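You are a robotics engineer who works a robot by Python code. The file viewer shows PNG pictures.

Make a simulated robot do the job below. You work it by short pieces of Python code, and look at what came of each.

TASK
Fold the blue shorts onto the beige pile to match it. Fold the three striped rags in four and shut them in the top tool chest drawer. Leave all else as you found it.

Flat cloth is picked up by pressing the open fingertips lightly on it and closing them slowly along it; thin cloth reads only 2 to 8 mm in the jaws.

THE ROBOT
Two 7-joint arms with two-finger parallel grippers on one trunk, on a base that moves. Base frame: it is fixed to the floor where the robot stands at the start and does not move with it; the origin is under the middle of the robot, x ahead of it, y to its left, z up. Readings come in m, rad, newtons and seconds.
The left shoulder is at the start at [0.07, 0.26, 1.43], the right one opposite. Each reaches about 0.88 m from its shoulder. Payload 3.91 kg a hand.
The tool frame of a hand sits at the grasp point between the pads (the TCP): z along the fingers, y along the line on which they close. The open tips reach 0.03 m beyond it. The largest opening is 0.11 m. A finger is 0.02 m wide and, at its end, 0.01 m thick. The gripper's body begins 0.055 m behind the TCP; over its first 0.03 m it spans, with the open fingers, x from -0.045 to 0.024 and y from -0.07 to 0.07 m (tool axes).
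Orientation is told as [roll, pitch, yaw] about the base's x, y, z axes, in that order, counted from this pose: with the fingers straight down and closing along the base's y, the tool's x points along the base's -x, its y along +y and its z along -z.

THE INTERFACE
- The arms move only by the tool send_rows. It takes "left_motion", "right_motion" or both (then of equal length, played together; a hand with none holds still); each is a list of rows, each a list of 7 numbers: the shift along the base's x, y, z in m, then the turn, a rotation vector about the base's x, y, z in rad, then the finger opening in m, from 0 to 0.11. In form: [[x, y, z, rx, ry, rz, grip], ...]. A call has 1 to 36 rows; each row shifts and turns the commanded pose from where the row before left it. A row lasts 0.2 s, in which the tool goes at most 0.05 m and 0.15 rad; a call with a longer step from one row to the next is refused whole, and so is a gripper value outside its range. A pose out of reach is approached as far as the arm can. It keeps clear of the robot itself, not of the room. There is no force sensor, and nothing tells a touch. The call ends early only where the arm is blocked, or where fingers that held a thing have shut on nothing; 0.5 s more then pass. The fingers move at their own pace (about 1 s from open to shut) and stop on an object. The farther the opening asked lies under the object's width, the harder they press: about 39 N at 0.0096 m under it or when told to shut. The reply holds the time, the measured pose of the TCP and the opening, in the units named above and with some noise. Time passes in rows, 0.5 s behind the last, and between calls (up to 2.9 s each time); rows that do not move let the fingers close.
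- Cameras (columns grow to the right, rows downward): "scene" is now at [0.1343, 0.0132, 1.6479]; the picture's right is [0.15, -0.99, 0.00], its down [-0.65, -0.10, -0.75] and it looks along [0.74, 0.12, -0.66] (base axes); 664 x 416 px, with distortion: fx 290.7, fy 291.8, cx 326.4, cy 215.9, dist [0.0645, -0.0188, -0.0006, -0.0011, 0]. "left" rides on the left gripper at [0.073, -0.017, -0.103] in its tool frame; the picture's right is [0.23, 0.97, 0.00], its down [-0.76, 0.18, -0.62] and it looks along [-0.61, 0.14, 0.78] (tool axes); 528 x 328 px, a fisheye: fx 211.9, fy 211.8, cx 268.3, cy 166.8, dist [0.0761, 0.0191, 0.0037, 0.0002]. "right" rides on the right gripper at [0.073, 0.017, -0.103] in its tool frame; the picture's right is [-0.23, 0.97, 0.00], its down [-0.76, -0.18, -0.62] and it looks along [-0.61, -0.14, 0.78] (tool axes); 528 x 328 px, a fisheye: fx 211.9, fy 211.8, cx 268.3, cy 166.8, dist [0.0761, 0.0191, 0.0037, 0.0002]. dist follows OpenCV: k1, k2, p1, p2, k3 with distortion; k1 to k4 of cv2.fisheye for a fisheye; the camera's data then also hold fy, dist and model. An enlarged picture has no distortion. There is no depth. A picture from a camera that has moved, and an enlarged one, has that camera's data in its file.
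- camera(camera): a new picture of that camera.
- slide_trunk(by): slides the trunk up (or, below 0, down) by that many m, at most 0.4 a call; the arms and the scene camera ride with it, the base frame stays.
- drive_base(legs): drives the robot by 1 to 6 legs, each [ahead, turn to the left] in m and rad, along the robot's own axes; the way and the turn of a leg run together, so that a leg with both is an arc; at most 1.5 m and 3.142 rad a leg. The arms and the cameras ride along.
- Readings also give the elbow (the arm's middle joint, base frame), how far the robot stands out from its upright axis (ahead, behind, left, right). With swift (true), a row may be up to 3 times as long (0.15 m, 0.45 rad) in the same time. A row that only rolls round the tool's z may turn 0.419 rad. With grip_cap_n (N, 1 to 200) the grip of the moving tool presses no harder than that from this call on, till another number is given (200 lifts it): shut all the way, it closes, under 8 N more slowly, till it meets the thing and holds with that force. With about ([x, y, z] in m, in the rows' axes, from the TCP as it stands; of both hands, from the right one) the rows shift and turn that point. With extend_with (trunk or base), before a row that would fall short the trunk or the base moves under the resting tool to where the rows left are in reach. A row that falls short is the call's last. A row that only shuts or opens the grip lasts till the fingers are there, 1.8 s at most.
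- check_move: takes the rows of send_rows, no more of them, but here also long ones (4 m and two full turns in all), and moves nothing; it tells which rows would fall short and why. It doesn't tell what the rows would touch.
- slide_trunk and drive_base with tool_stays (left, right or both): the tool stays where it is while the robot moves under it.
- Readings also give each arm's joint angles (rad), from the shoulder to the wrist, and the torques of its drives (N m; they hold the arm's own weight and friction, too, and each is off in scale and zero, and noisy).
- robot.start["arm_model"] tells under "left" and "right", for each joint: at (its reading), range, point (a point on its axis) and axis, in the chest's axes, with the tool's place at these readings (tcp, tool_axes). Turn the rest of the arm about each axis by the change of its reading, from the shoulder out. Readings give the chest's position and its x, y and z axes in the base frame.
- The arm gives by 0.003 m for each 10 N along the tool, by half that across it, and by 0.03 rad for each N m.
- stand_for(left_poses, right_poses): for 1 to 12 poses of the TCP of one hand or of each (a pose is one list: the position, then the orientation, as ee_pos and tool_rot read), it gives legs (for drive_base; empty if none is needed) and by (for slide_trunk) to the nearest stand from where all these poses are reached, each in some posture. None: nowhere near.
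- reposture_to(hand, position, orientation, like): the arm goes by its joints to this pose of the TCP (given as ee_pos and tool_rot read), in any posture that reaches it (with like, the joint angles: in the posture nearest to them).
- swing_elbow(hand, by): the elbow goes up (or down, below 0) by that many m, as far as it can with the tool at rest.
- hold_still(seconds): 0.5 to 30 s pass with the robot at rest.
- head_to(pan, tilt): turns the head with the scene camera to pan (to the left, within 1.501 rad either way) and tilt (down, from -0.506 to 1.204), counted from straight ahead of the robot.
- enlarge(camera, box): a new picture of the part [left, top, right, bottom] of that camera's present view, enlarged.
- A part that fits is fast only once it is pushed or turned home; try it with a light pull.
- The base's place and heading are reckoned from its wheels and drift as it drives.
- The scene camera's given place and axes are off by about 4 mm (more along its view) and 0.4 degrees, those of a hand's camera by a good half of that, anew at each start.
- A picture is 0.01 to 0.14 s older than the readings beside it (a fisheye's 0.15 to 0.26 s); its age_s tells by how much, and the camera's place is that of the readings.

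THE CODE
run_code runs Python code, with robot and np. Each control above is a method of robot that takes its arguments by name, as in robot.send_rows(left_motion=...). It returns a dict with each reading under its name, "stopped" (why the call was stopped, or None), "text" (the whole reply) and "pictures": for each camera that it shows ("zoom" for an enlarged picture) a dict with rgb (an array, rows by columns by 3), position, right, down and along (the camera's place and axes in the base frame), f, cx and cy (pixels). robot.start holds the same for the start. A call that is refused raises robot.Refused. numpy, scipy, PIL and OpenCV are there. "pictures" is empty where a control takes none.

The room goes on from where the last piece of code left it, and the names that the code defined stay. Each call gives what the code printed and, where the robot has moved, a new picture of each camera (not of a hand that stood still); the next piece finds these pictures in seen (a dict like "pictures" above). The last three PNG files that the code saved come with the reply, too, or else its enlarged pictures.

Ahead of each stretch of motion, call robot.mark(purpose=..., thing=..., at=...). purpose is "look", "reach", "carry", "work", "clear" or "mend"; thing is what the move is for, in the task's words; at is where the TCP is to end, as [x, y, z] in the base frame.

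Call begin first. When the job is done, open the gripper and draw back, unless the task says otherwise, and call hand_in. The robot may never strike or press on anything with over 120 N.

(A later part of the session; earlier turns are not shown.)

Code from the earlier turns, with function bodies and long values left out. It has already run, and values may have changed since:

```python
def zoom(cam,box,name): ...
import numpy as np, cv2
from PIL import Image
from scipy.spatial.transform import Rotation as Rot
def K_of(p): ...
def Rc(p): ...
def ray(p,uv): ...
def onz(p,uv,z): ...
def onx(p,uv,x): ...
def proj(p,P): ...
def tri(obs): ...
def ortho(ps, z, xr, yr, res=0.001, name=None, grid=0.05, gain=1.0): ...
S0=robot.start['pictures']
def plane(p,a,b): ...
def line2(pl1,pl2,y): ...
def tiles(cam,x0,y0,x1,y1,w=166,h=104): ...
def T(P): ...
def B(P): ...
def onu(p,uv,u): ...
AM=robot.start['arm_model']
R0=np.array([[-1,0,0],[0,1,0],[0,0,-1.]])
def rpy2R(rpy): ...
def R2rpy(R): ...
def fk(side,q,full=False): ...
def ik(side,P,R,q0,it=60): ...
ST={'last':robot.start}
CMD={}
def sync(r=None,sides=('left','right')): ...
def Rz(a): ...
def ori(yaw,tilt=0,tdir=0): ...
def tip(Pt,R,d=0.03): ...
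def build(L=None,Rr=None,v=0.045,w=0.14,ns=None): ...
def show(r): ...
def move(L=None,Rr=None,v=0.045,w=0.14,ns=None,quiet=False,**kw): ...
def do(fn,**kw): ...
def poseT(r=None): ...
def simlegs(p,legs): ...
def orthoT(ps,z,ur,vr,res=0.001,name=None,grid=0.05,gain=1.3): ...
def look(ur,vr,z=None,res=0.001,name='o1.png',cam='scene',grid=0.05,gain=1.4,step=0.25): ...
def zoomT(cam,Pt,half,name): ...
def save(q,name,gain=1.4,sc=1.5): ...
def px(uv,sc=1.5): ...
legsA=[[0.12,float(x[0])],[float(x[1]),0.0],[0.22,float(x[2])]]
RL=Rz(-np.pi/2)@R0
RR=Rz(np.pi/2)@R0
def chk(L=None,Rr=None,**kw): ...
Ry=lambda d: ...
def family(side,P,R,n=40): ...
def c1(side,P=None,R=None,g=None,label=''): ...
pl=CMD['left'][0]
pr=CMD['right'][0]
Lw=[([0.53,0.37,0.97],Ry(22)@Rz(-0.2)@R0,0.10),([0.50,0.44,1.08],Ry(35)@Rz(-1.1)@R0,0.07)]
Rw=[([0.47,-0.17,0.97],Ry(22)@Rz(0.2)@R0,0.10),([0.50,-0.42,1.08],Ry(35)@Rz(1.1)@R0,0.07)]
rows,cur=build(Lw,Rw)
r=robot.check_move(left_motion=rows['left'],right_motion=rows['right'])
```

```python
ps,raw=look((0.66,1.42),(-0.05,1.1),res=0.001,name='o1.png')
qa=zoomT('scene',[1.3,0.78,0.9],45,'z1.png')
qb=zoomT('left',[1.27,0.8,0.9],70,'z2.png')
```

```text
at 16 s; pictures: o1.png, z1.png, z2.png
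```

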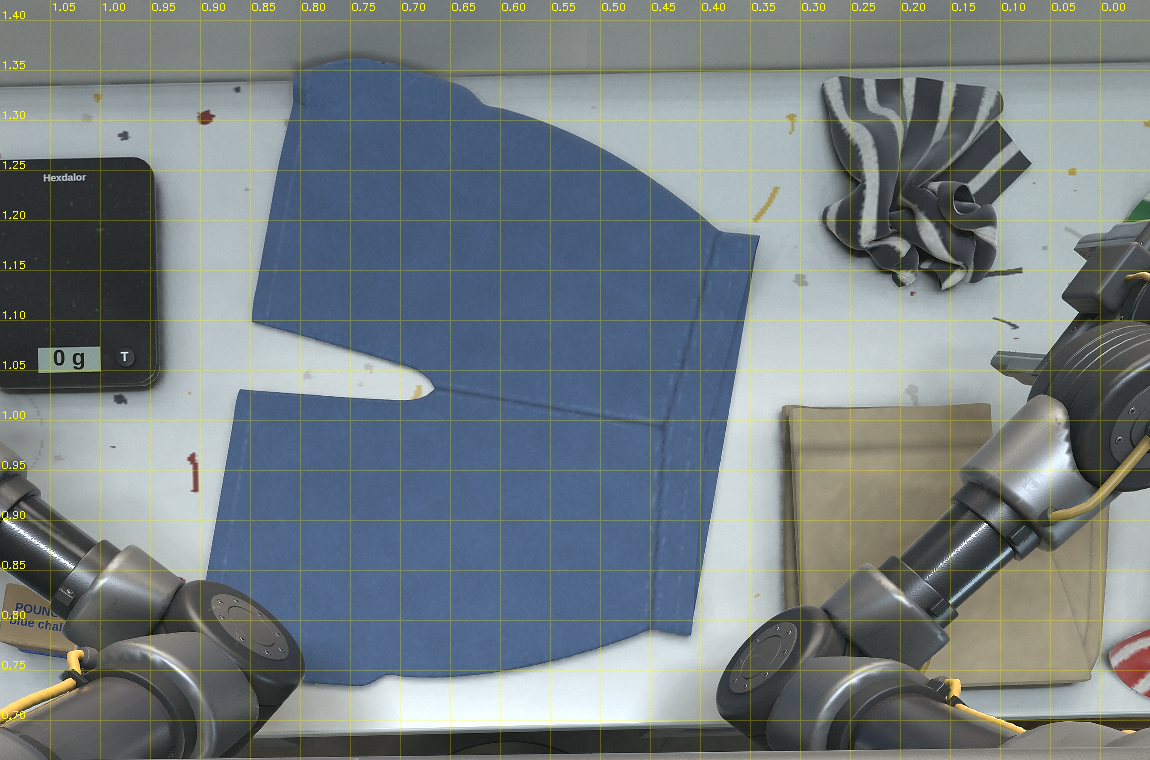

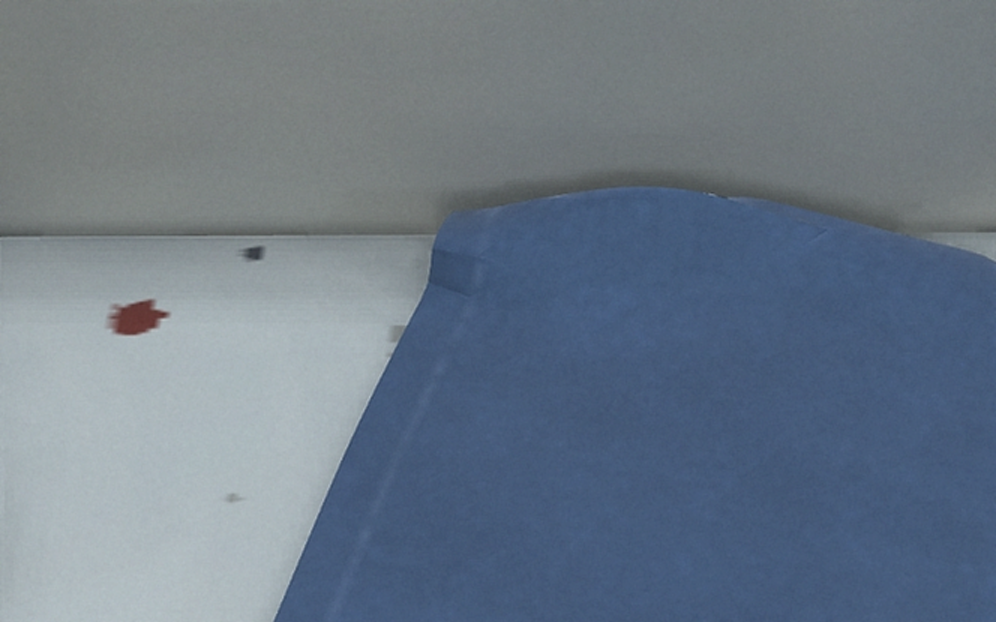

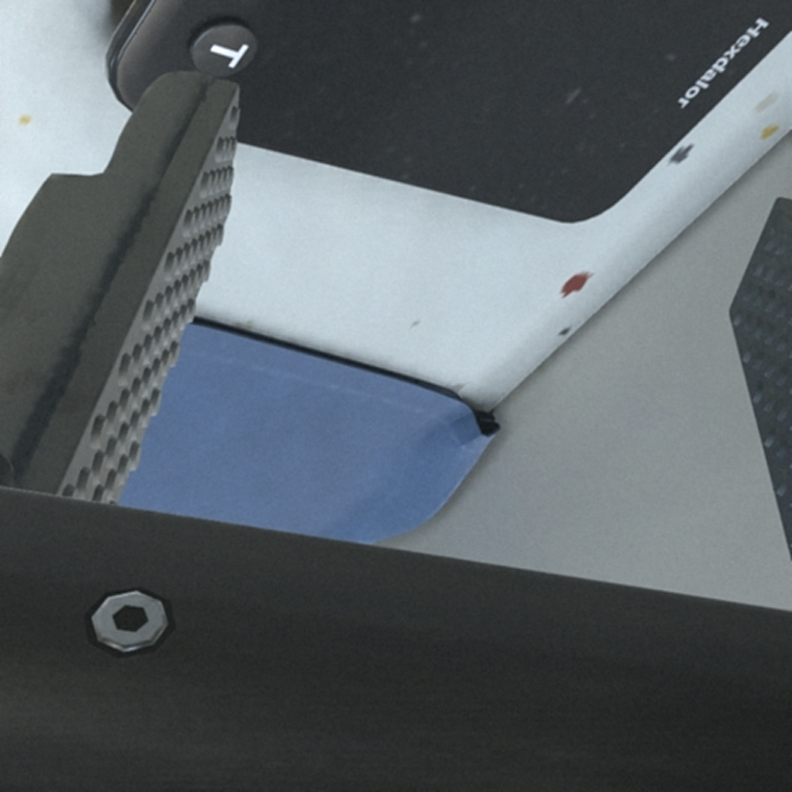

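```python
TH=0.167
for a,b in [((137,317),(575,285)),((252,253),(565,332)),((232,497),(415,324)),((446,216),(494,435)),((430,288),(455,398))]:
    X,e=tri([(qa,px(a)),(qb,px(b))]); print(T(X),np.round(e,4))
qc=zoomT('scene',[1.17,0.29,0.9],60,'z1.png')
qd=zoomT('right',[1.17,0.29,0.9],70,'z2.png')
qe=zoomT('scene',[1.3,0.7,1.25],150,'z3.png')
print(poseT())
```

```text
[1.319 0.864 0.901] [0. 0.]
[1.346 0.833 0.901] [0. 0.]
[1.246 0.825 0.9  ] [0. 0.]
[1.343 0.769 0.918] [0. 0.]
[1.325 0.774 0.901] [0.004 0.004]
[ 0.49   0.58  -0.006]
at 16 s; pictures: z1.png, z2.png, z3.png
```

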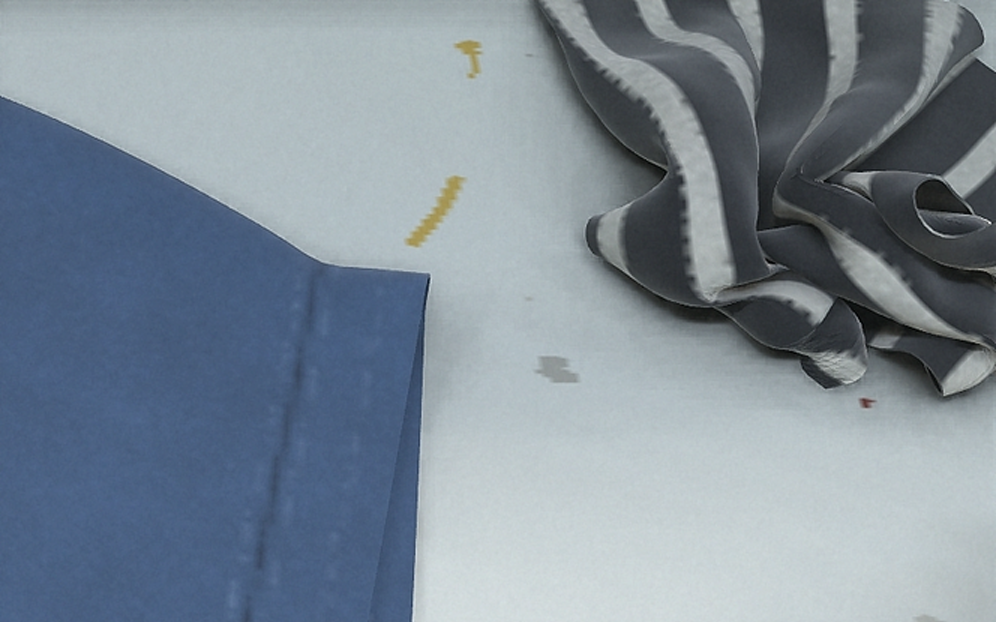

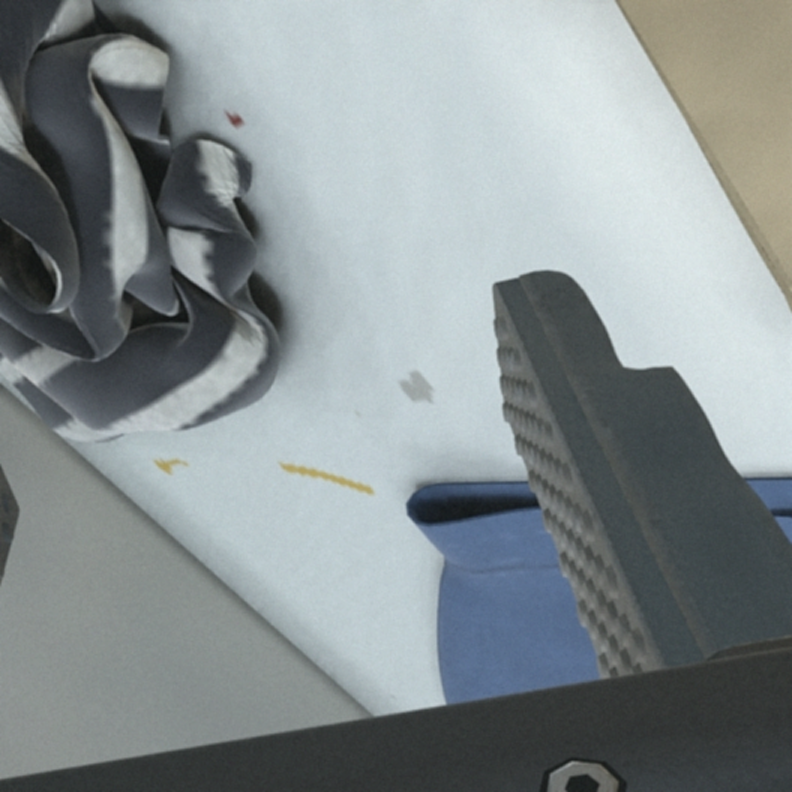

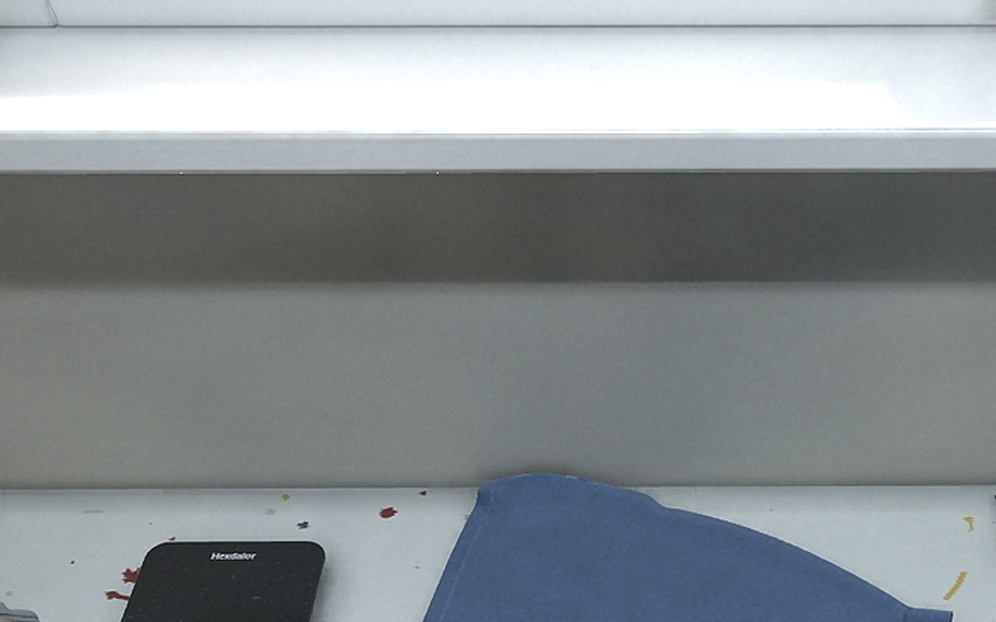

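```python
ZT=0.900
ps,raw=look((0.68,1.40),(-0.05,1.0),z=0.905,res=0.001,name='o1.png')
qf=zoomT('scene',[0.85,0.6,0.1],60,'z1.png')
sc=robot.camera(camera='scene')['pictures']['scene']
print(T(sc['position']))
# sill
print(tri([(S0['scene'],(20,87)),(sc,(80,47))]) )
```

```text
[0.612 0.578 1.627]
(array([1.135, 1.357, 1.241]), [0.00935756647021543, 0.009357566470215703])
at 16 s; pictures: o1.png, z1.png
```

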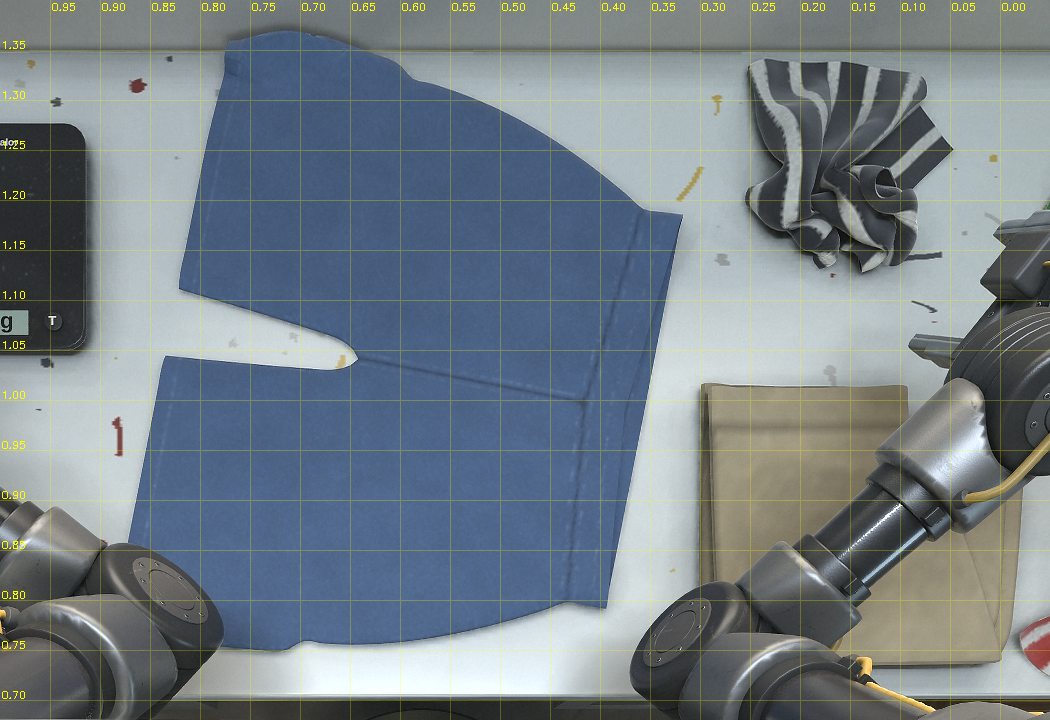

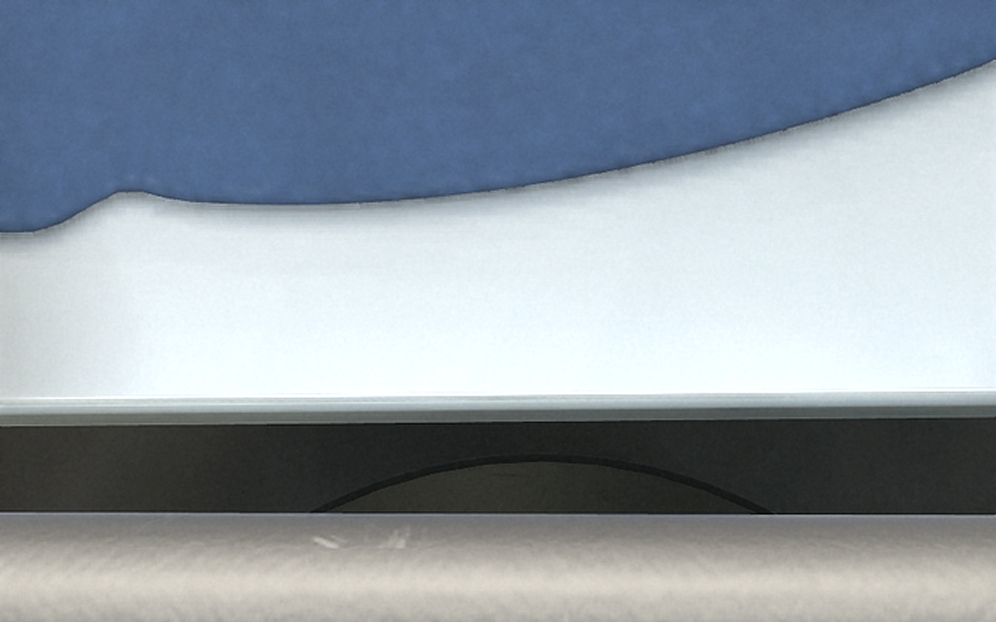

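```python
lf=robot.camera(camera='left')['pictures']['left']
print('sill',[T(tri([(sc,a),(lf,b)])[0]) for a,b in [((79,37),(487,238)),((84,47),(476,221))]])
robot.mark(purpose='reach',thing='blue shorts',at=list(B([1.31,0.755,0.93])))
do('drive_base',legs=[[0.05,0.0]])
do('slide_trunk',by=-0.07)
print(poseT())
RLg=ori(-10,28,-10); RRg=ori(80,0)
Lw=[(tip([1.16,0.86,0.99],ori(-35,30,-10)),ori(-35,30,-10),0.06),(tip([1.315,0.755,0.935],RLg),RLg,0.055),(tip([1.322,0.755,0.900],RLg),RLg,0.055)]
Rw=[(tip([1.12,0.26,0.99],ori(72,18)),ori(72,18),0.06),(tip([1.166,0.341,0.935],RRg),RRg,0.055),(tip([1.166,0.341,0.900],RRg),RRg,0.055)]
chk(Lw,Rw)
```

```text
sill [array([1.302, 1.113, 1.278]), array([1.308, 1.117, 1.25 ])]
t=17.3 stopped=None base=[0.4371, 0.6613, 0.16] chestz=1.430
 left tipT=[1.058 1.015 1.056] err=[0. 0. 0.] gap=0.0701 q=[ 0.39 -0.18  0.76  2.04  0.16 -1.77 -2.04] elbowT=[0.78 0.79 1.09]
 right tipT=[1.053 0.155 1.057] err=[0. 0. 0.] gap=0.0701 q=[ 0.32 -0.15  0.63  2.07  0.27 -1.76 -2.01] elbowT=[0.75 0.36 1.08]
t=18.8 stopped=None base=[0.437, 0.6612, 0.16] chestz=1.360
 left tipT=[1.061 1.015 0.985] err=[0. 0. 0.] gap=0.0701 q=[ 0.39 -0.17  0.76  2.04  0.16 -1.77 -2.04] elbowT=[0.78 0.79 1.02]
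 right tipT=[1.055 0.154 0.986] err=[0. 0. 0.] gap=0.0701 q=[ 0.32 -0.15  0.63  2.07  0.27 -1.76 -2.  ] elbowT=[0.75 0.36 1.01]
[ 0.541  0.579 -0.007]
11 rows; every row is in reach
at 19 s; pictures: scene, right, left
```

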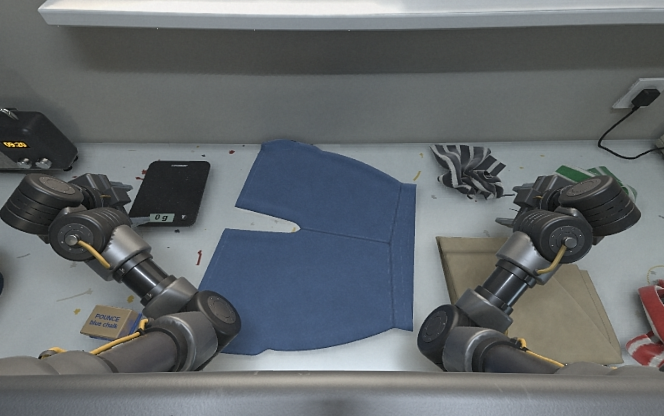

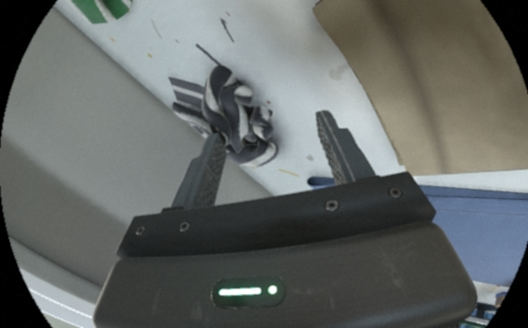

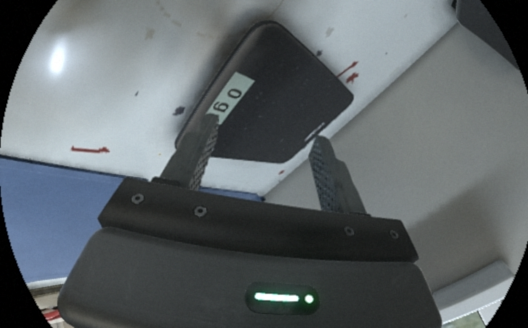

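```python
robot.mark(purpose='reach',thing='blue shorts',at=list(tip([1.322,0.755,0.900],RLg)))
Lw=[(tip([1.17,0.86,0.985],ori(-32,30,-10)),ori(-32,30,-10),0.06),(tip([1.316,0.755,0.93],RLg),RLg,0.055)]
Rw=[(tip([1.12,0.26,0.985],ori(72,18)),ori(72,18),0.06),(tip([1.166,0.341,0.93],RRg),RRg,0.055)]
r=move(Lw,Rw)
def mark_pts(q,pts,name,gain=1.4,sc=1.5):
    im=np.clip(q['rgb'].astype(float)*gain,0,255).astype(np.uint8); im=cv2.resize(im,None,fx=sc,fy=sc,interpolation=cv2.INTER_CUBIC)
    for P in pts:
        uv=(proj(q,P)+0.5)*sc-0.5
        cv2.drawMarker(im,(int(round(uv[0])),int(round(uv[1]))),(255,0,255),cv2.MARKER_CROSS,10,1)
    Image.fromarray(im).save(name)
def feet(side,Pt=None,R=None,g=None):
    R=CMD[side][1] if R is None else R; g=CMD[side][2] if g is None else g
    c=B(Pt) if Pt is not None else CMD[side][0]+0.03*R[:,2]
    return [c+s*(g/2+d)*R[:,1]+e*R[:,0] for s in(-1,1) for d in (0,0.01) for e in(-0.008,0.008)]
ql=zoomT('left',[1.32,0.755,0.905],90,None); mark_pts(ql,feet('left',[1.322,0.755,0.902]),'z1.png')
qr=zoomT('right',[1.166,0.341,0.905],90,None); mark_pts(qr,feet('right',[1.166,0.341,0.902]),'z2.png')
ps,raw=look((0.68,1.40),(0.25,1.0),z=0.905,res=0.001,name='o1.png')
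```

```text
t=21.6 stopped=None base=[0.437, 0.6612, 0.16] chestz=1.360
 left tipT=[1.316 0.754 0.93 ] err=[ 0.    -0.001  0.   ] gap=0.0549 q=[ 0.83 -0.2   0.13  0.85  0.37 -1.15 -0.54] elbowT=[0.91 0.76 1.13]
 right tipT=[1.167 0.341 0.929] err=[ 0.     0.001 -0.001] gap=0.0561 q=[ 0.65 -0.03 -0.06  1.25  0.05 -1.9  -1.39] elbowT=[0.86 0.33 1.08]
at 22 s; pictures: scene, right, left, z1.png, z2.png, o1.png
```

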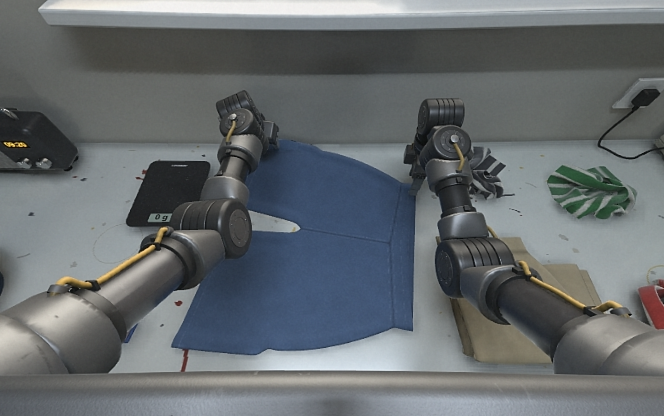

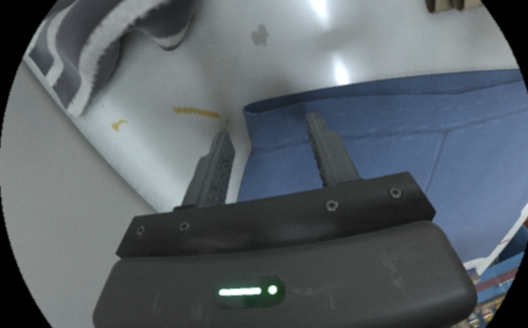

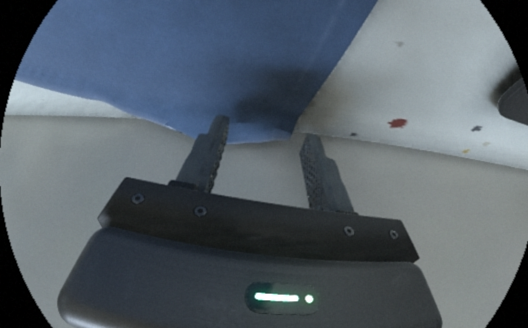

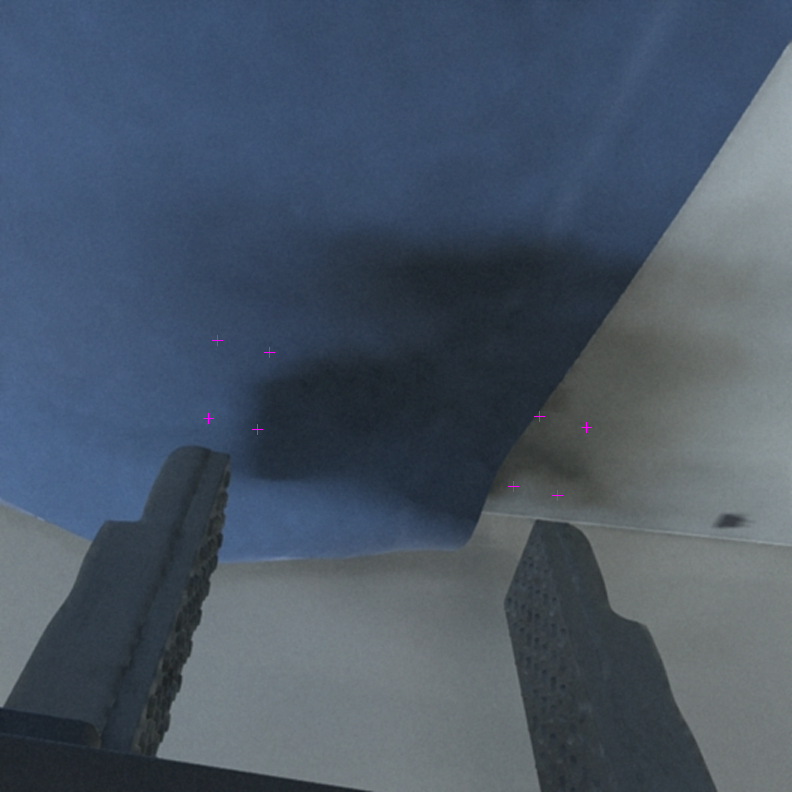

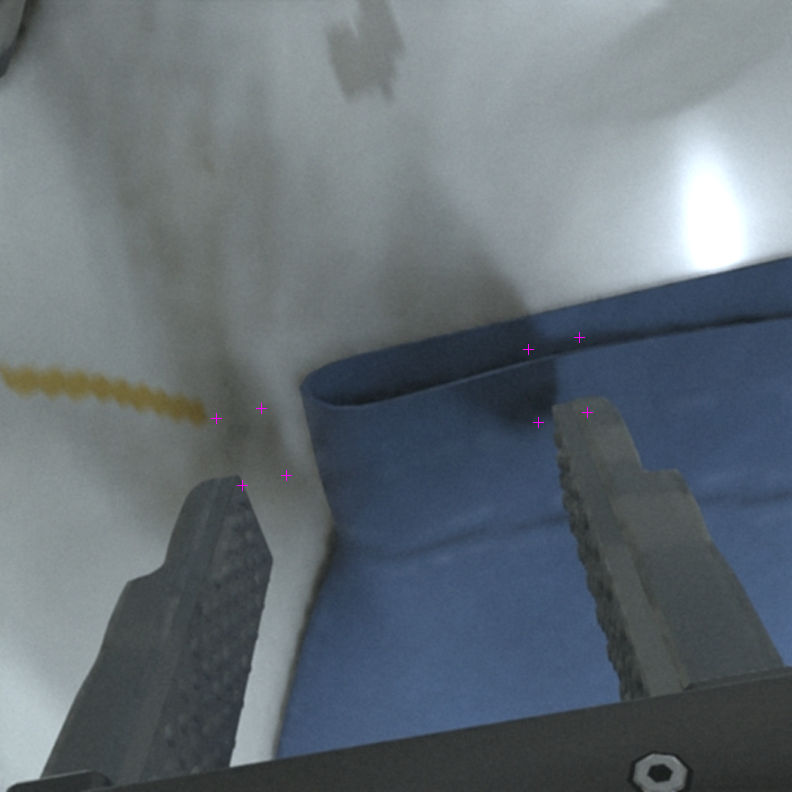

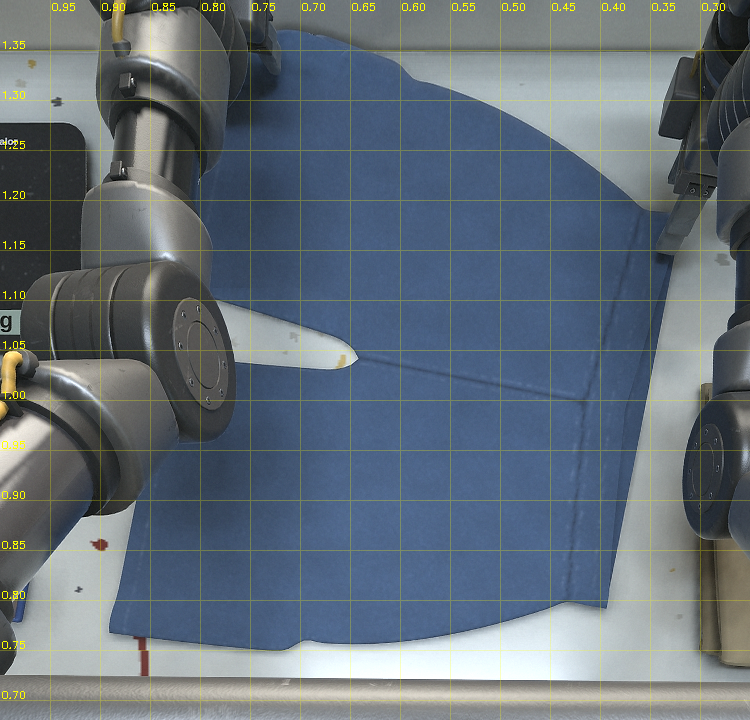

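```python
tq0={s:np.array(ST['last'][s+'_joint torques']) for s in('left','right')}
r=move([(tip([1.325,0.756,0.910],RLg),None,None),(tip([1.326,0.756,0.9015],RLg),None,None)],[(tip([1.169,0.344,0.908],RRg),None,None),(tip([1.169,0.344,0.8985],RRg),None,None)],v=[0.02,0.005])
np.set_printoptions(precision=4,suppress=True,linewidth=170)
def force(side,r=None,t0=None):
    r=r or ST['last']; q=r[side+'_joint angles']; p,Rt,pts,axs=fk(side,q,True)
    dt=np.array(r[side+'_joint torques'])-t0
    return dt
for s in tq0: print(s,force(s,None,tq0[s]), T(np.array(r[s+'_ee_pos'])-CMD[s][0]))
ql=zoomT('left',[1.32,0.755,0.905],70,'z1.png')
qr=zoomT('right',[1.166,0.341,0.905],70,'z2.png')
```

```text
t=22.6 stopped=None base=[0.437, 0.6612, 0.16] chestz=1.361
 left tipT=[1.326 0.755 0.906] err=[-0.    -0.001  0.005] gap=0.0549 q=[ 0.88 -0.18  0.18  0.66  0.3  -1.01 -0.5 ] elbowT=[0.92 0.77 1.15]
 right tipT=[1.169 0.344 0.903] err=[ 0.    -0.     0.005] gap=0.0558 q=[ 0.65 -0.03 -0.06  1.16  0.04 -1.81 -1.38] elbowT=[0.86 0.33 1.08]
left [-4.7   0.77  0.27 -1.8   0.46 -0.46 -0.05] [-0.0004 -0.0006  0.0046]
right [-3.24 -0.99 -0.18 -2.14 -0.08 -0.04 -0.01] [ 0.     -0.      0.0047]
at 23 s; pictures: scene, right, left, z1.png, z2.png
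```

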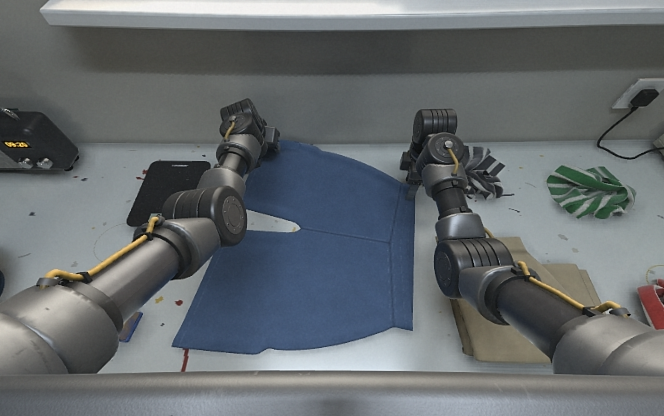

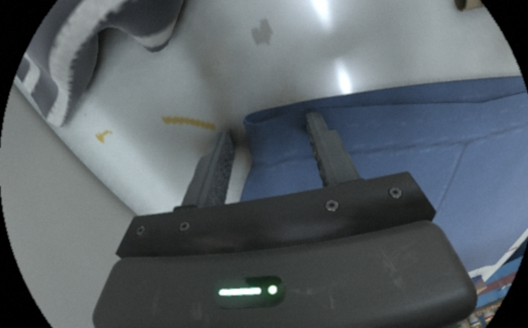

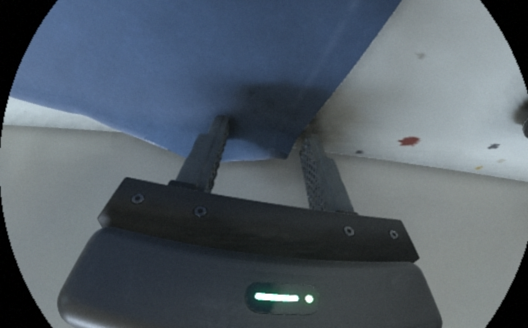

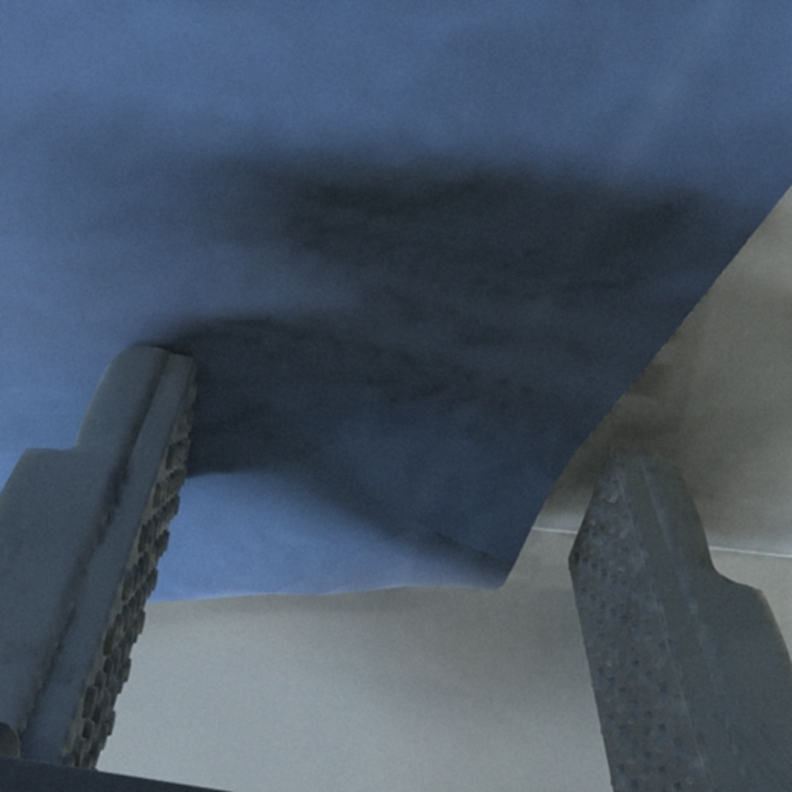

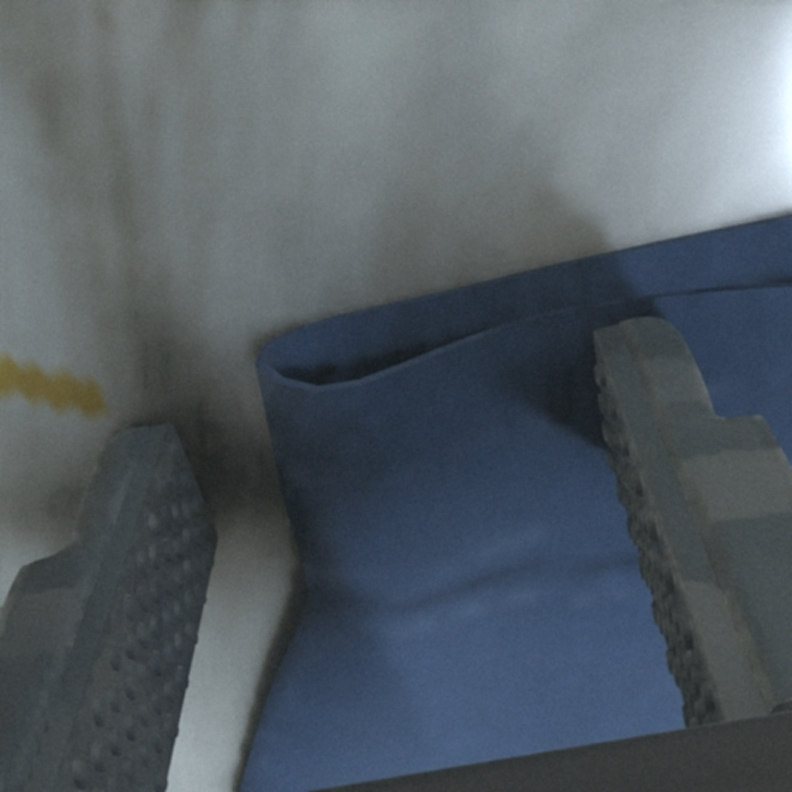

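```python
robot.mark(purpose='work',thing='blue shorts',at=list(tip([1.29,0.75,0.945],RLg)))
r=move([(tip([1.325,0.750,0.9025],RLg),None,0.0),None],[(tip([1.163,0.345,0.8995],RRg),None,0.0),None],ns=[8,2])
ql=zoomT('left',[1.32,0.755,0.915],70,'z1.png')
qr=zoomT('right',[1.166,0.341,0.915],70,'z2.png')
```

```text
t=27.0 stopped=None base=[0.437, 0.6612, 0.16] chestz=1.361
 left tipT=[1.3246 0.749  0.9071] err=[-0.0004 -0.0009  0.0045] gap=0.0034 q=[ 0.88 -0.19  0.17  0.67  0.3  -1.02 -0.5 ] elbowT=[0.92 0.77 1.15]
 right tipT=[1.1633 0.3459 0.9034] err=[-0.0002  0.0009  0.0039] gap=0.0074 q=[ 0.63 -0.03 -0.06  1.2   0.04 -1.82 -1.38] elbowT=[0.86 0.33 1.07]
at 27 s; pictures: scene, right, left, z1.png, z2.png
```

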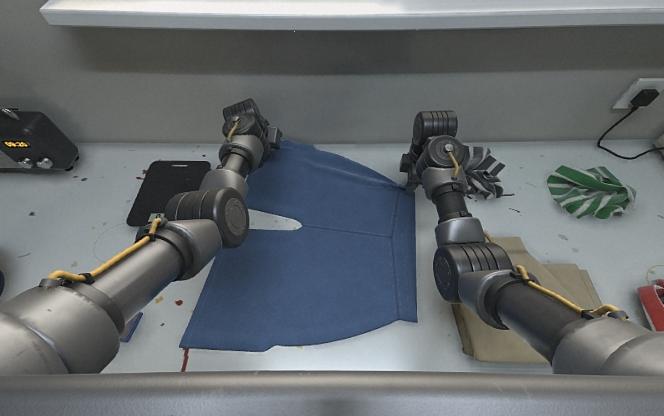

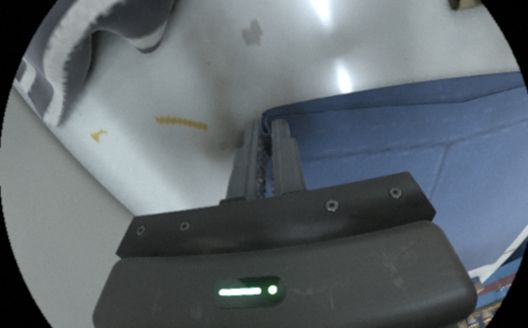

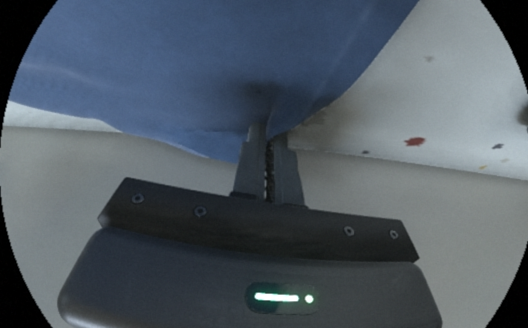

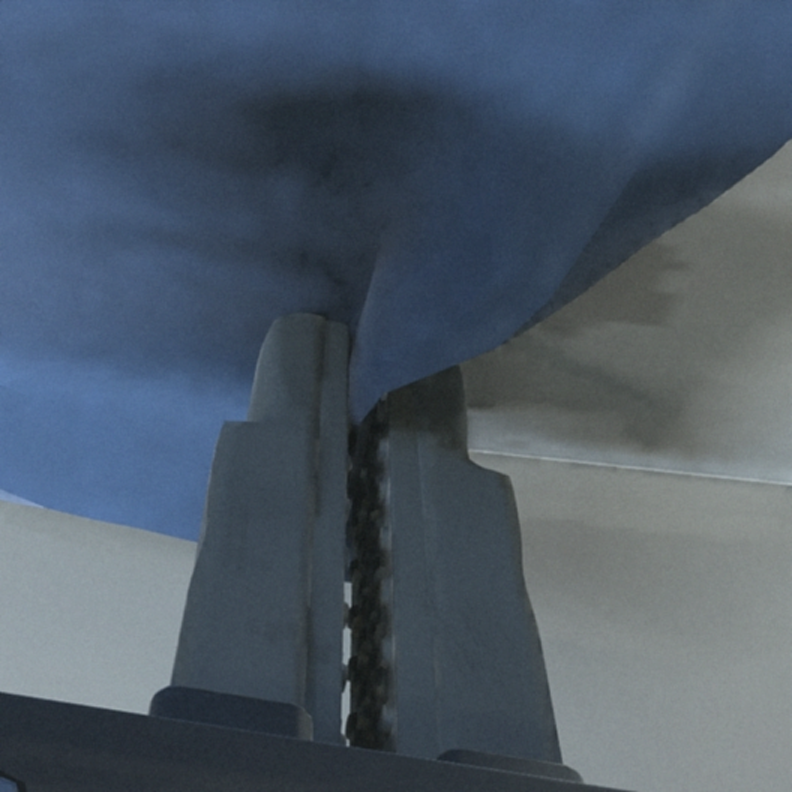

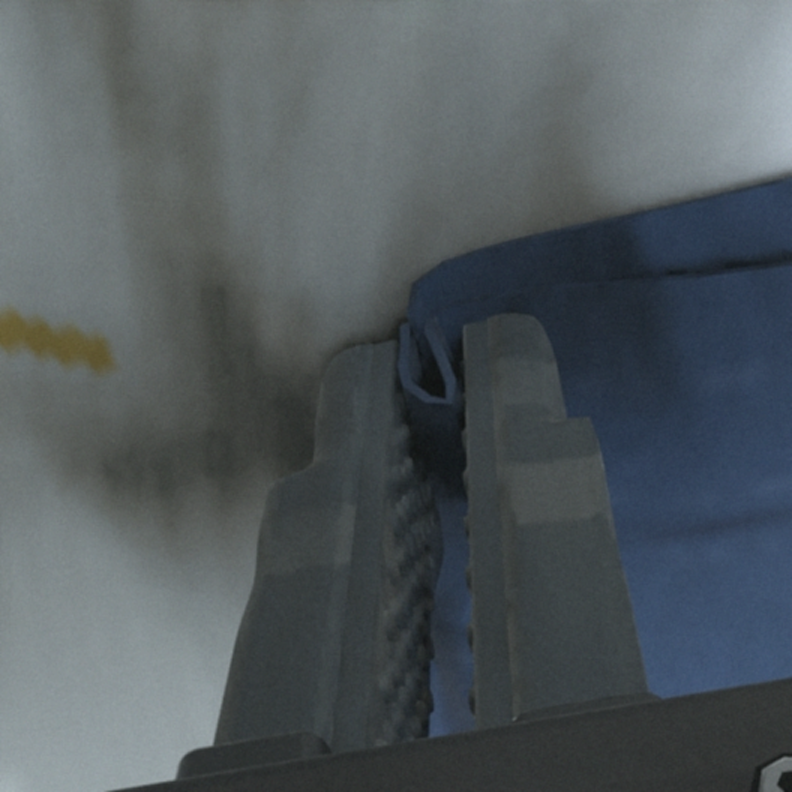

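```python
cdir=np.array([np.cos(np.radians(-10)),np.sin(np.radians(-10)),0])   # across the shorts, away from me
L0=np.array([1.3246,0.749,0.905]); R0_=np.array([1.1633,0.3459,0.903])
def wp(P,R,g=None): return (tip(P,R),R,g)
Lw=[wp(L0-0.012*cdir+[0,0,0.03],ori(-10,28,-10)),wp(L0-0.07*cdir+[0,0,0.11],ori(-10,36,-10)),wp(L0-0.17*cdir+[0,0,0.17],ori(-10,50,-10))]
Rw=[wp(R0_-0.006*cdir+[0,0,0.022],ori(80,8,-10)),wp(R0_-0.035*cdir+[0,0,0.075],ori(80,24,-10)),wp(R0_-0.085*cdir+[0,0,0.11],ori(80,40,-10))]
chk(Lw,Rw,v=0.035)
robot.mark(purpose='work',thing='blue shorts',at=list(Lw[-1][0]))
r=move(Lw,Rw,v=0.035)
ps,raw=look((0.68,1.40),(0.25,1.0),z=0.905,res=0.001,name='o1.png')
```

```text
8 rows; every row is in reach
t=29.5 stopped=None base=[0.437, 0.6612, 0.16] chestz=1.361
 left tipT=[1.1576 0.7775 1.075 ] err=[ 0.0005 -0.0009 -0.0001] gap=0.0031 q=[ 0.35 -0.06 -0.2   2.07  0.66 -1.54 -0.62] elbowT=[0.77 0.81 1.02]
 right tipT=[1.079  0.3606 1.0122] err=[-0.0005 -0.0001 -0.0008] gap=0.0071 q=[ 0.32  0.37 -0.57  2.16  0.01 -1.72 -0.78] elbowT=[0.75 0.2  1.03]
at 30 s; pictures: scene, right, left, o1.png
```

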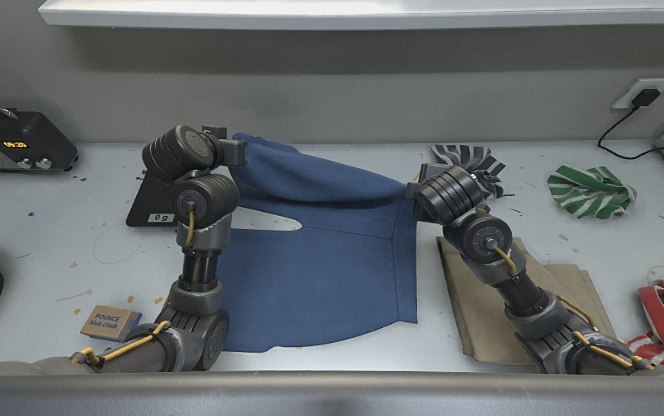

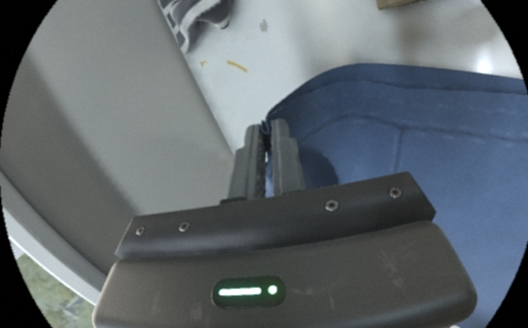

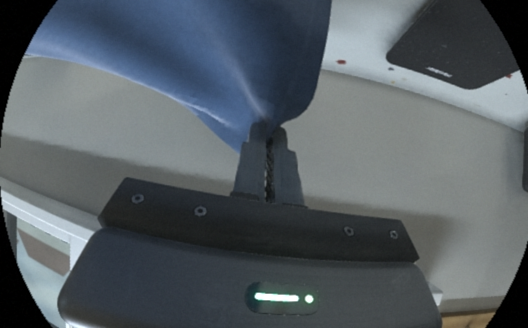

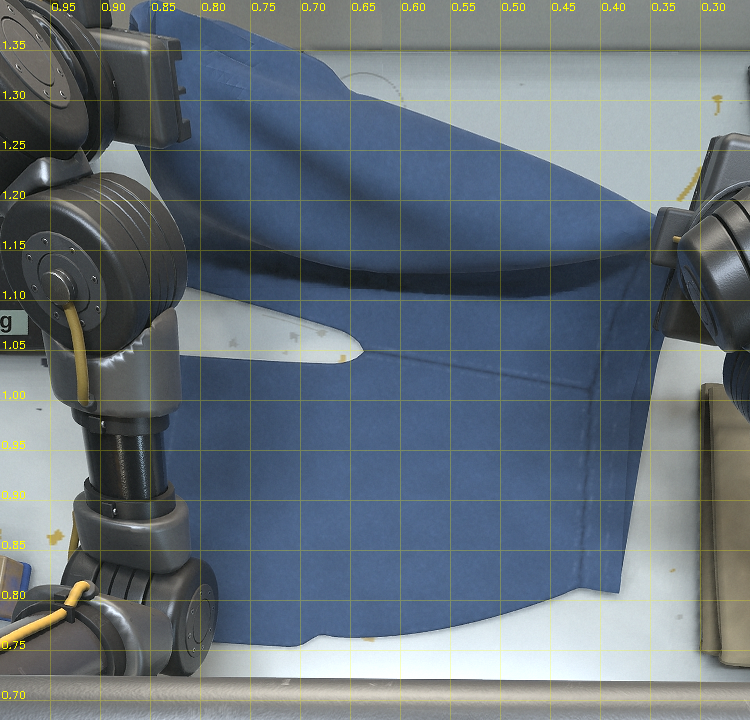

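```python
q=zoomT('scene',[1.12,0.58,1.0],120,'z1.png')
q=robot.enlarge(camera='left',box=[0,0,340,200])['pictures']['zoom']; save(q,'z2.png')
q=robot.enlarge(camera='right',box=[220,20,528,260])['pictures']['zoom']; save(q,'z3.png')
```

```text
at 30 s; pictures: z1.png, z2.png, z3.png
```

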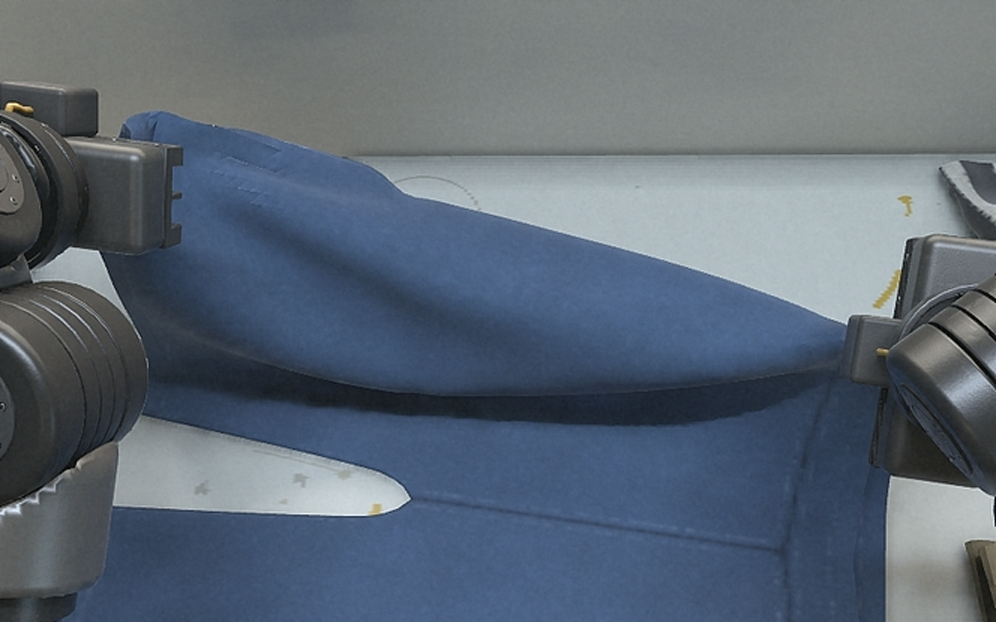

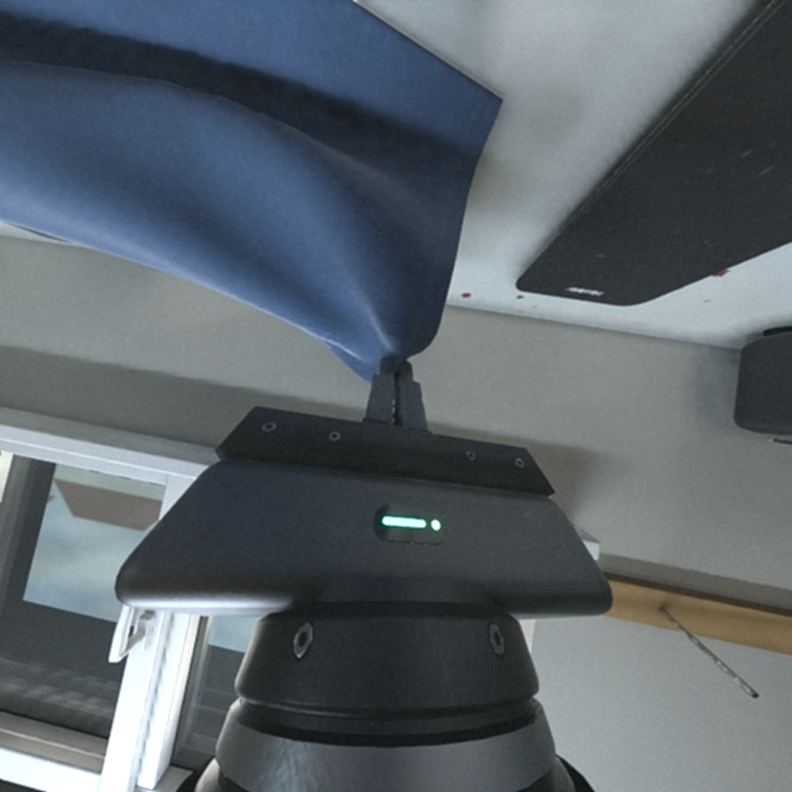

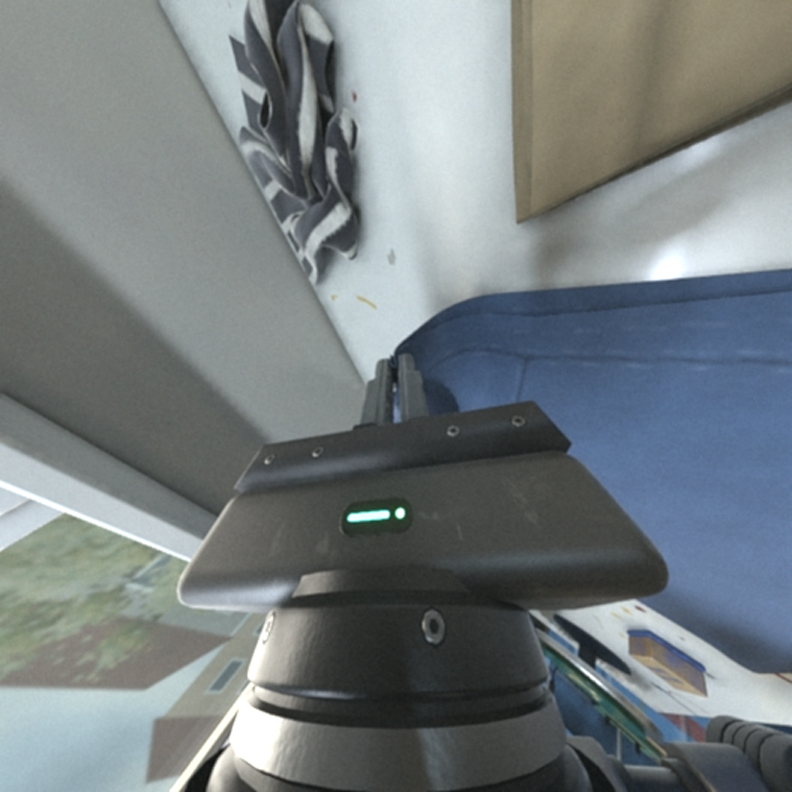

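```python
adir=np.array([np.cos(np.radians(80)),np.sin(np.radians(80)),0])  # waist -> hems
Lw=[wp(np.array([1.145,0.778,1.145]),ori(-10,72,-10))]
Rw=[wp(np.array([1.072,0.378,1.052]),ori(80,60,-10))]
chk(Lw,Rw,v=0.035)
robot.mark(purpose='work',thing='blue shorts',at=list(B([0.97,0.78,1.15])))
r=move(Lw,Rw,v=0.035)
q=zoomT('scene',[1.12,0.58,1.0],130,'z1.png')
do('drive_base',legs=[[-0.16,0.0]])
q=zoomT('scene',[1.0,0.58,1.0],130,'z2.png')
```

```text
3 rows; left hand would fall short: row 1, 2, 3 (row 1: the arm would meet the robot's body; short by 0.008 m and 0.052 rad; another posture of the arm reaches the last pose; with extend_with the robot looks for a place from which the rows are in reach)
t=31.2 stopped=None base=[0.437, 0.6612, 0.16] chestz=1.361
 left tipT=[1.1554 0.7778 1.0886] err=[ 0.0145  0.0017 -0.0482] gap=0.0031 q=[ 0.32 -0.15 -0.11  2.11  0.64 -1.48 -0.74] elbowT=[0.76 0.78 1.02]
 right tipT=[1.0771 0.3665 1.0243] err=[ 0.0111 -0.0104 -0.0221] gap=0.0071 q=[ 0.42  0.51 -0.76  2.21 -0.13 -1.68 -0.44] elbowT=[0.77 0.15 1.06]
t=35.2 stopped=None base=[0.2823, 0.6352, 0.165] chestz=1.360
 left tipT=[0.9942 0.7816 1.09  ] err=[0. 0. 0.] gap=0.0031 q=[ 0.35 -0.12 -0.18  2.11  0.85 -1.49 -0.86] elbowT=[0.61 0.79 1.02]
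 right tipT=[0.918  0.3702 1.0256] err=[0. 0. 0.] gap=0.0071 q=[ 0.42  0.51 -0.76  2.21 -0.13 -1.68 -0.44] elbowT=[0.61 0.15 1.06]
at 36 s; pictures: scene, right, left, z1.png, z2.png
```

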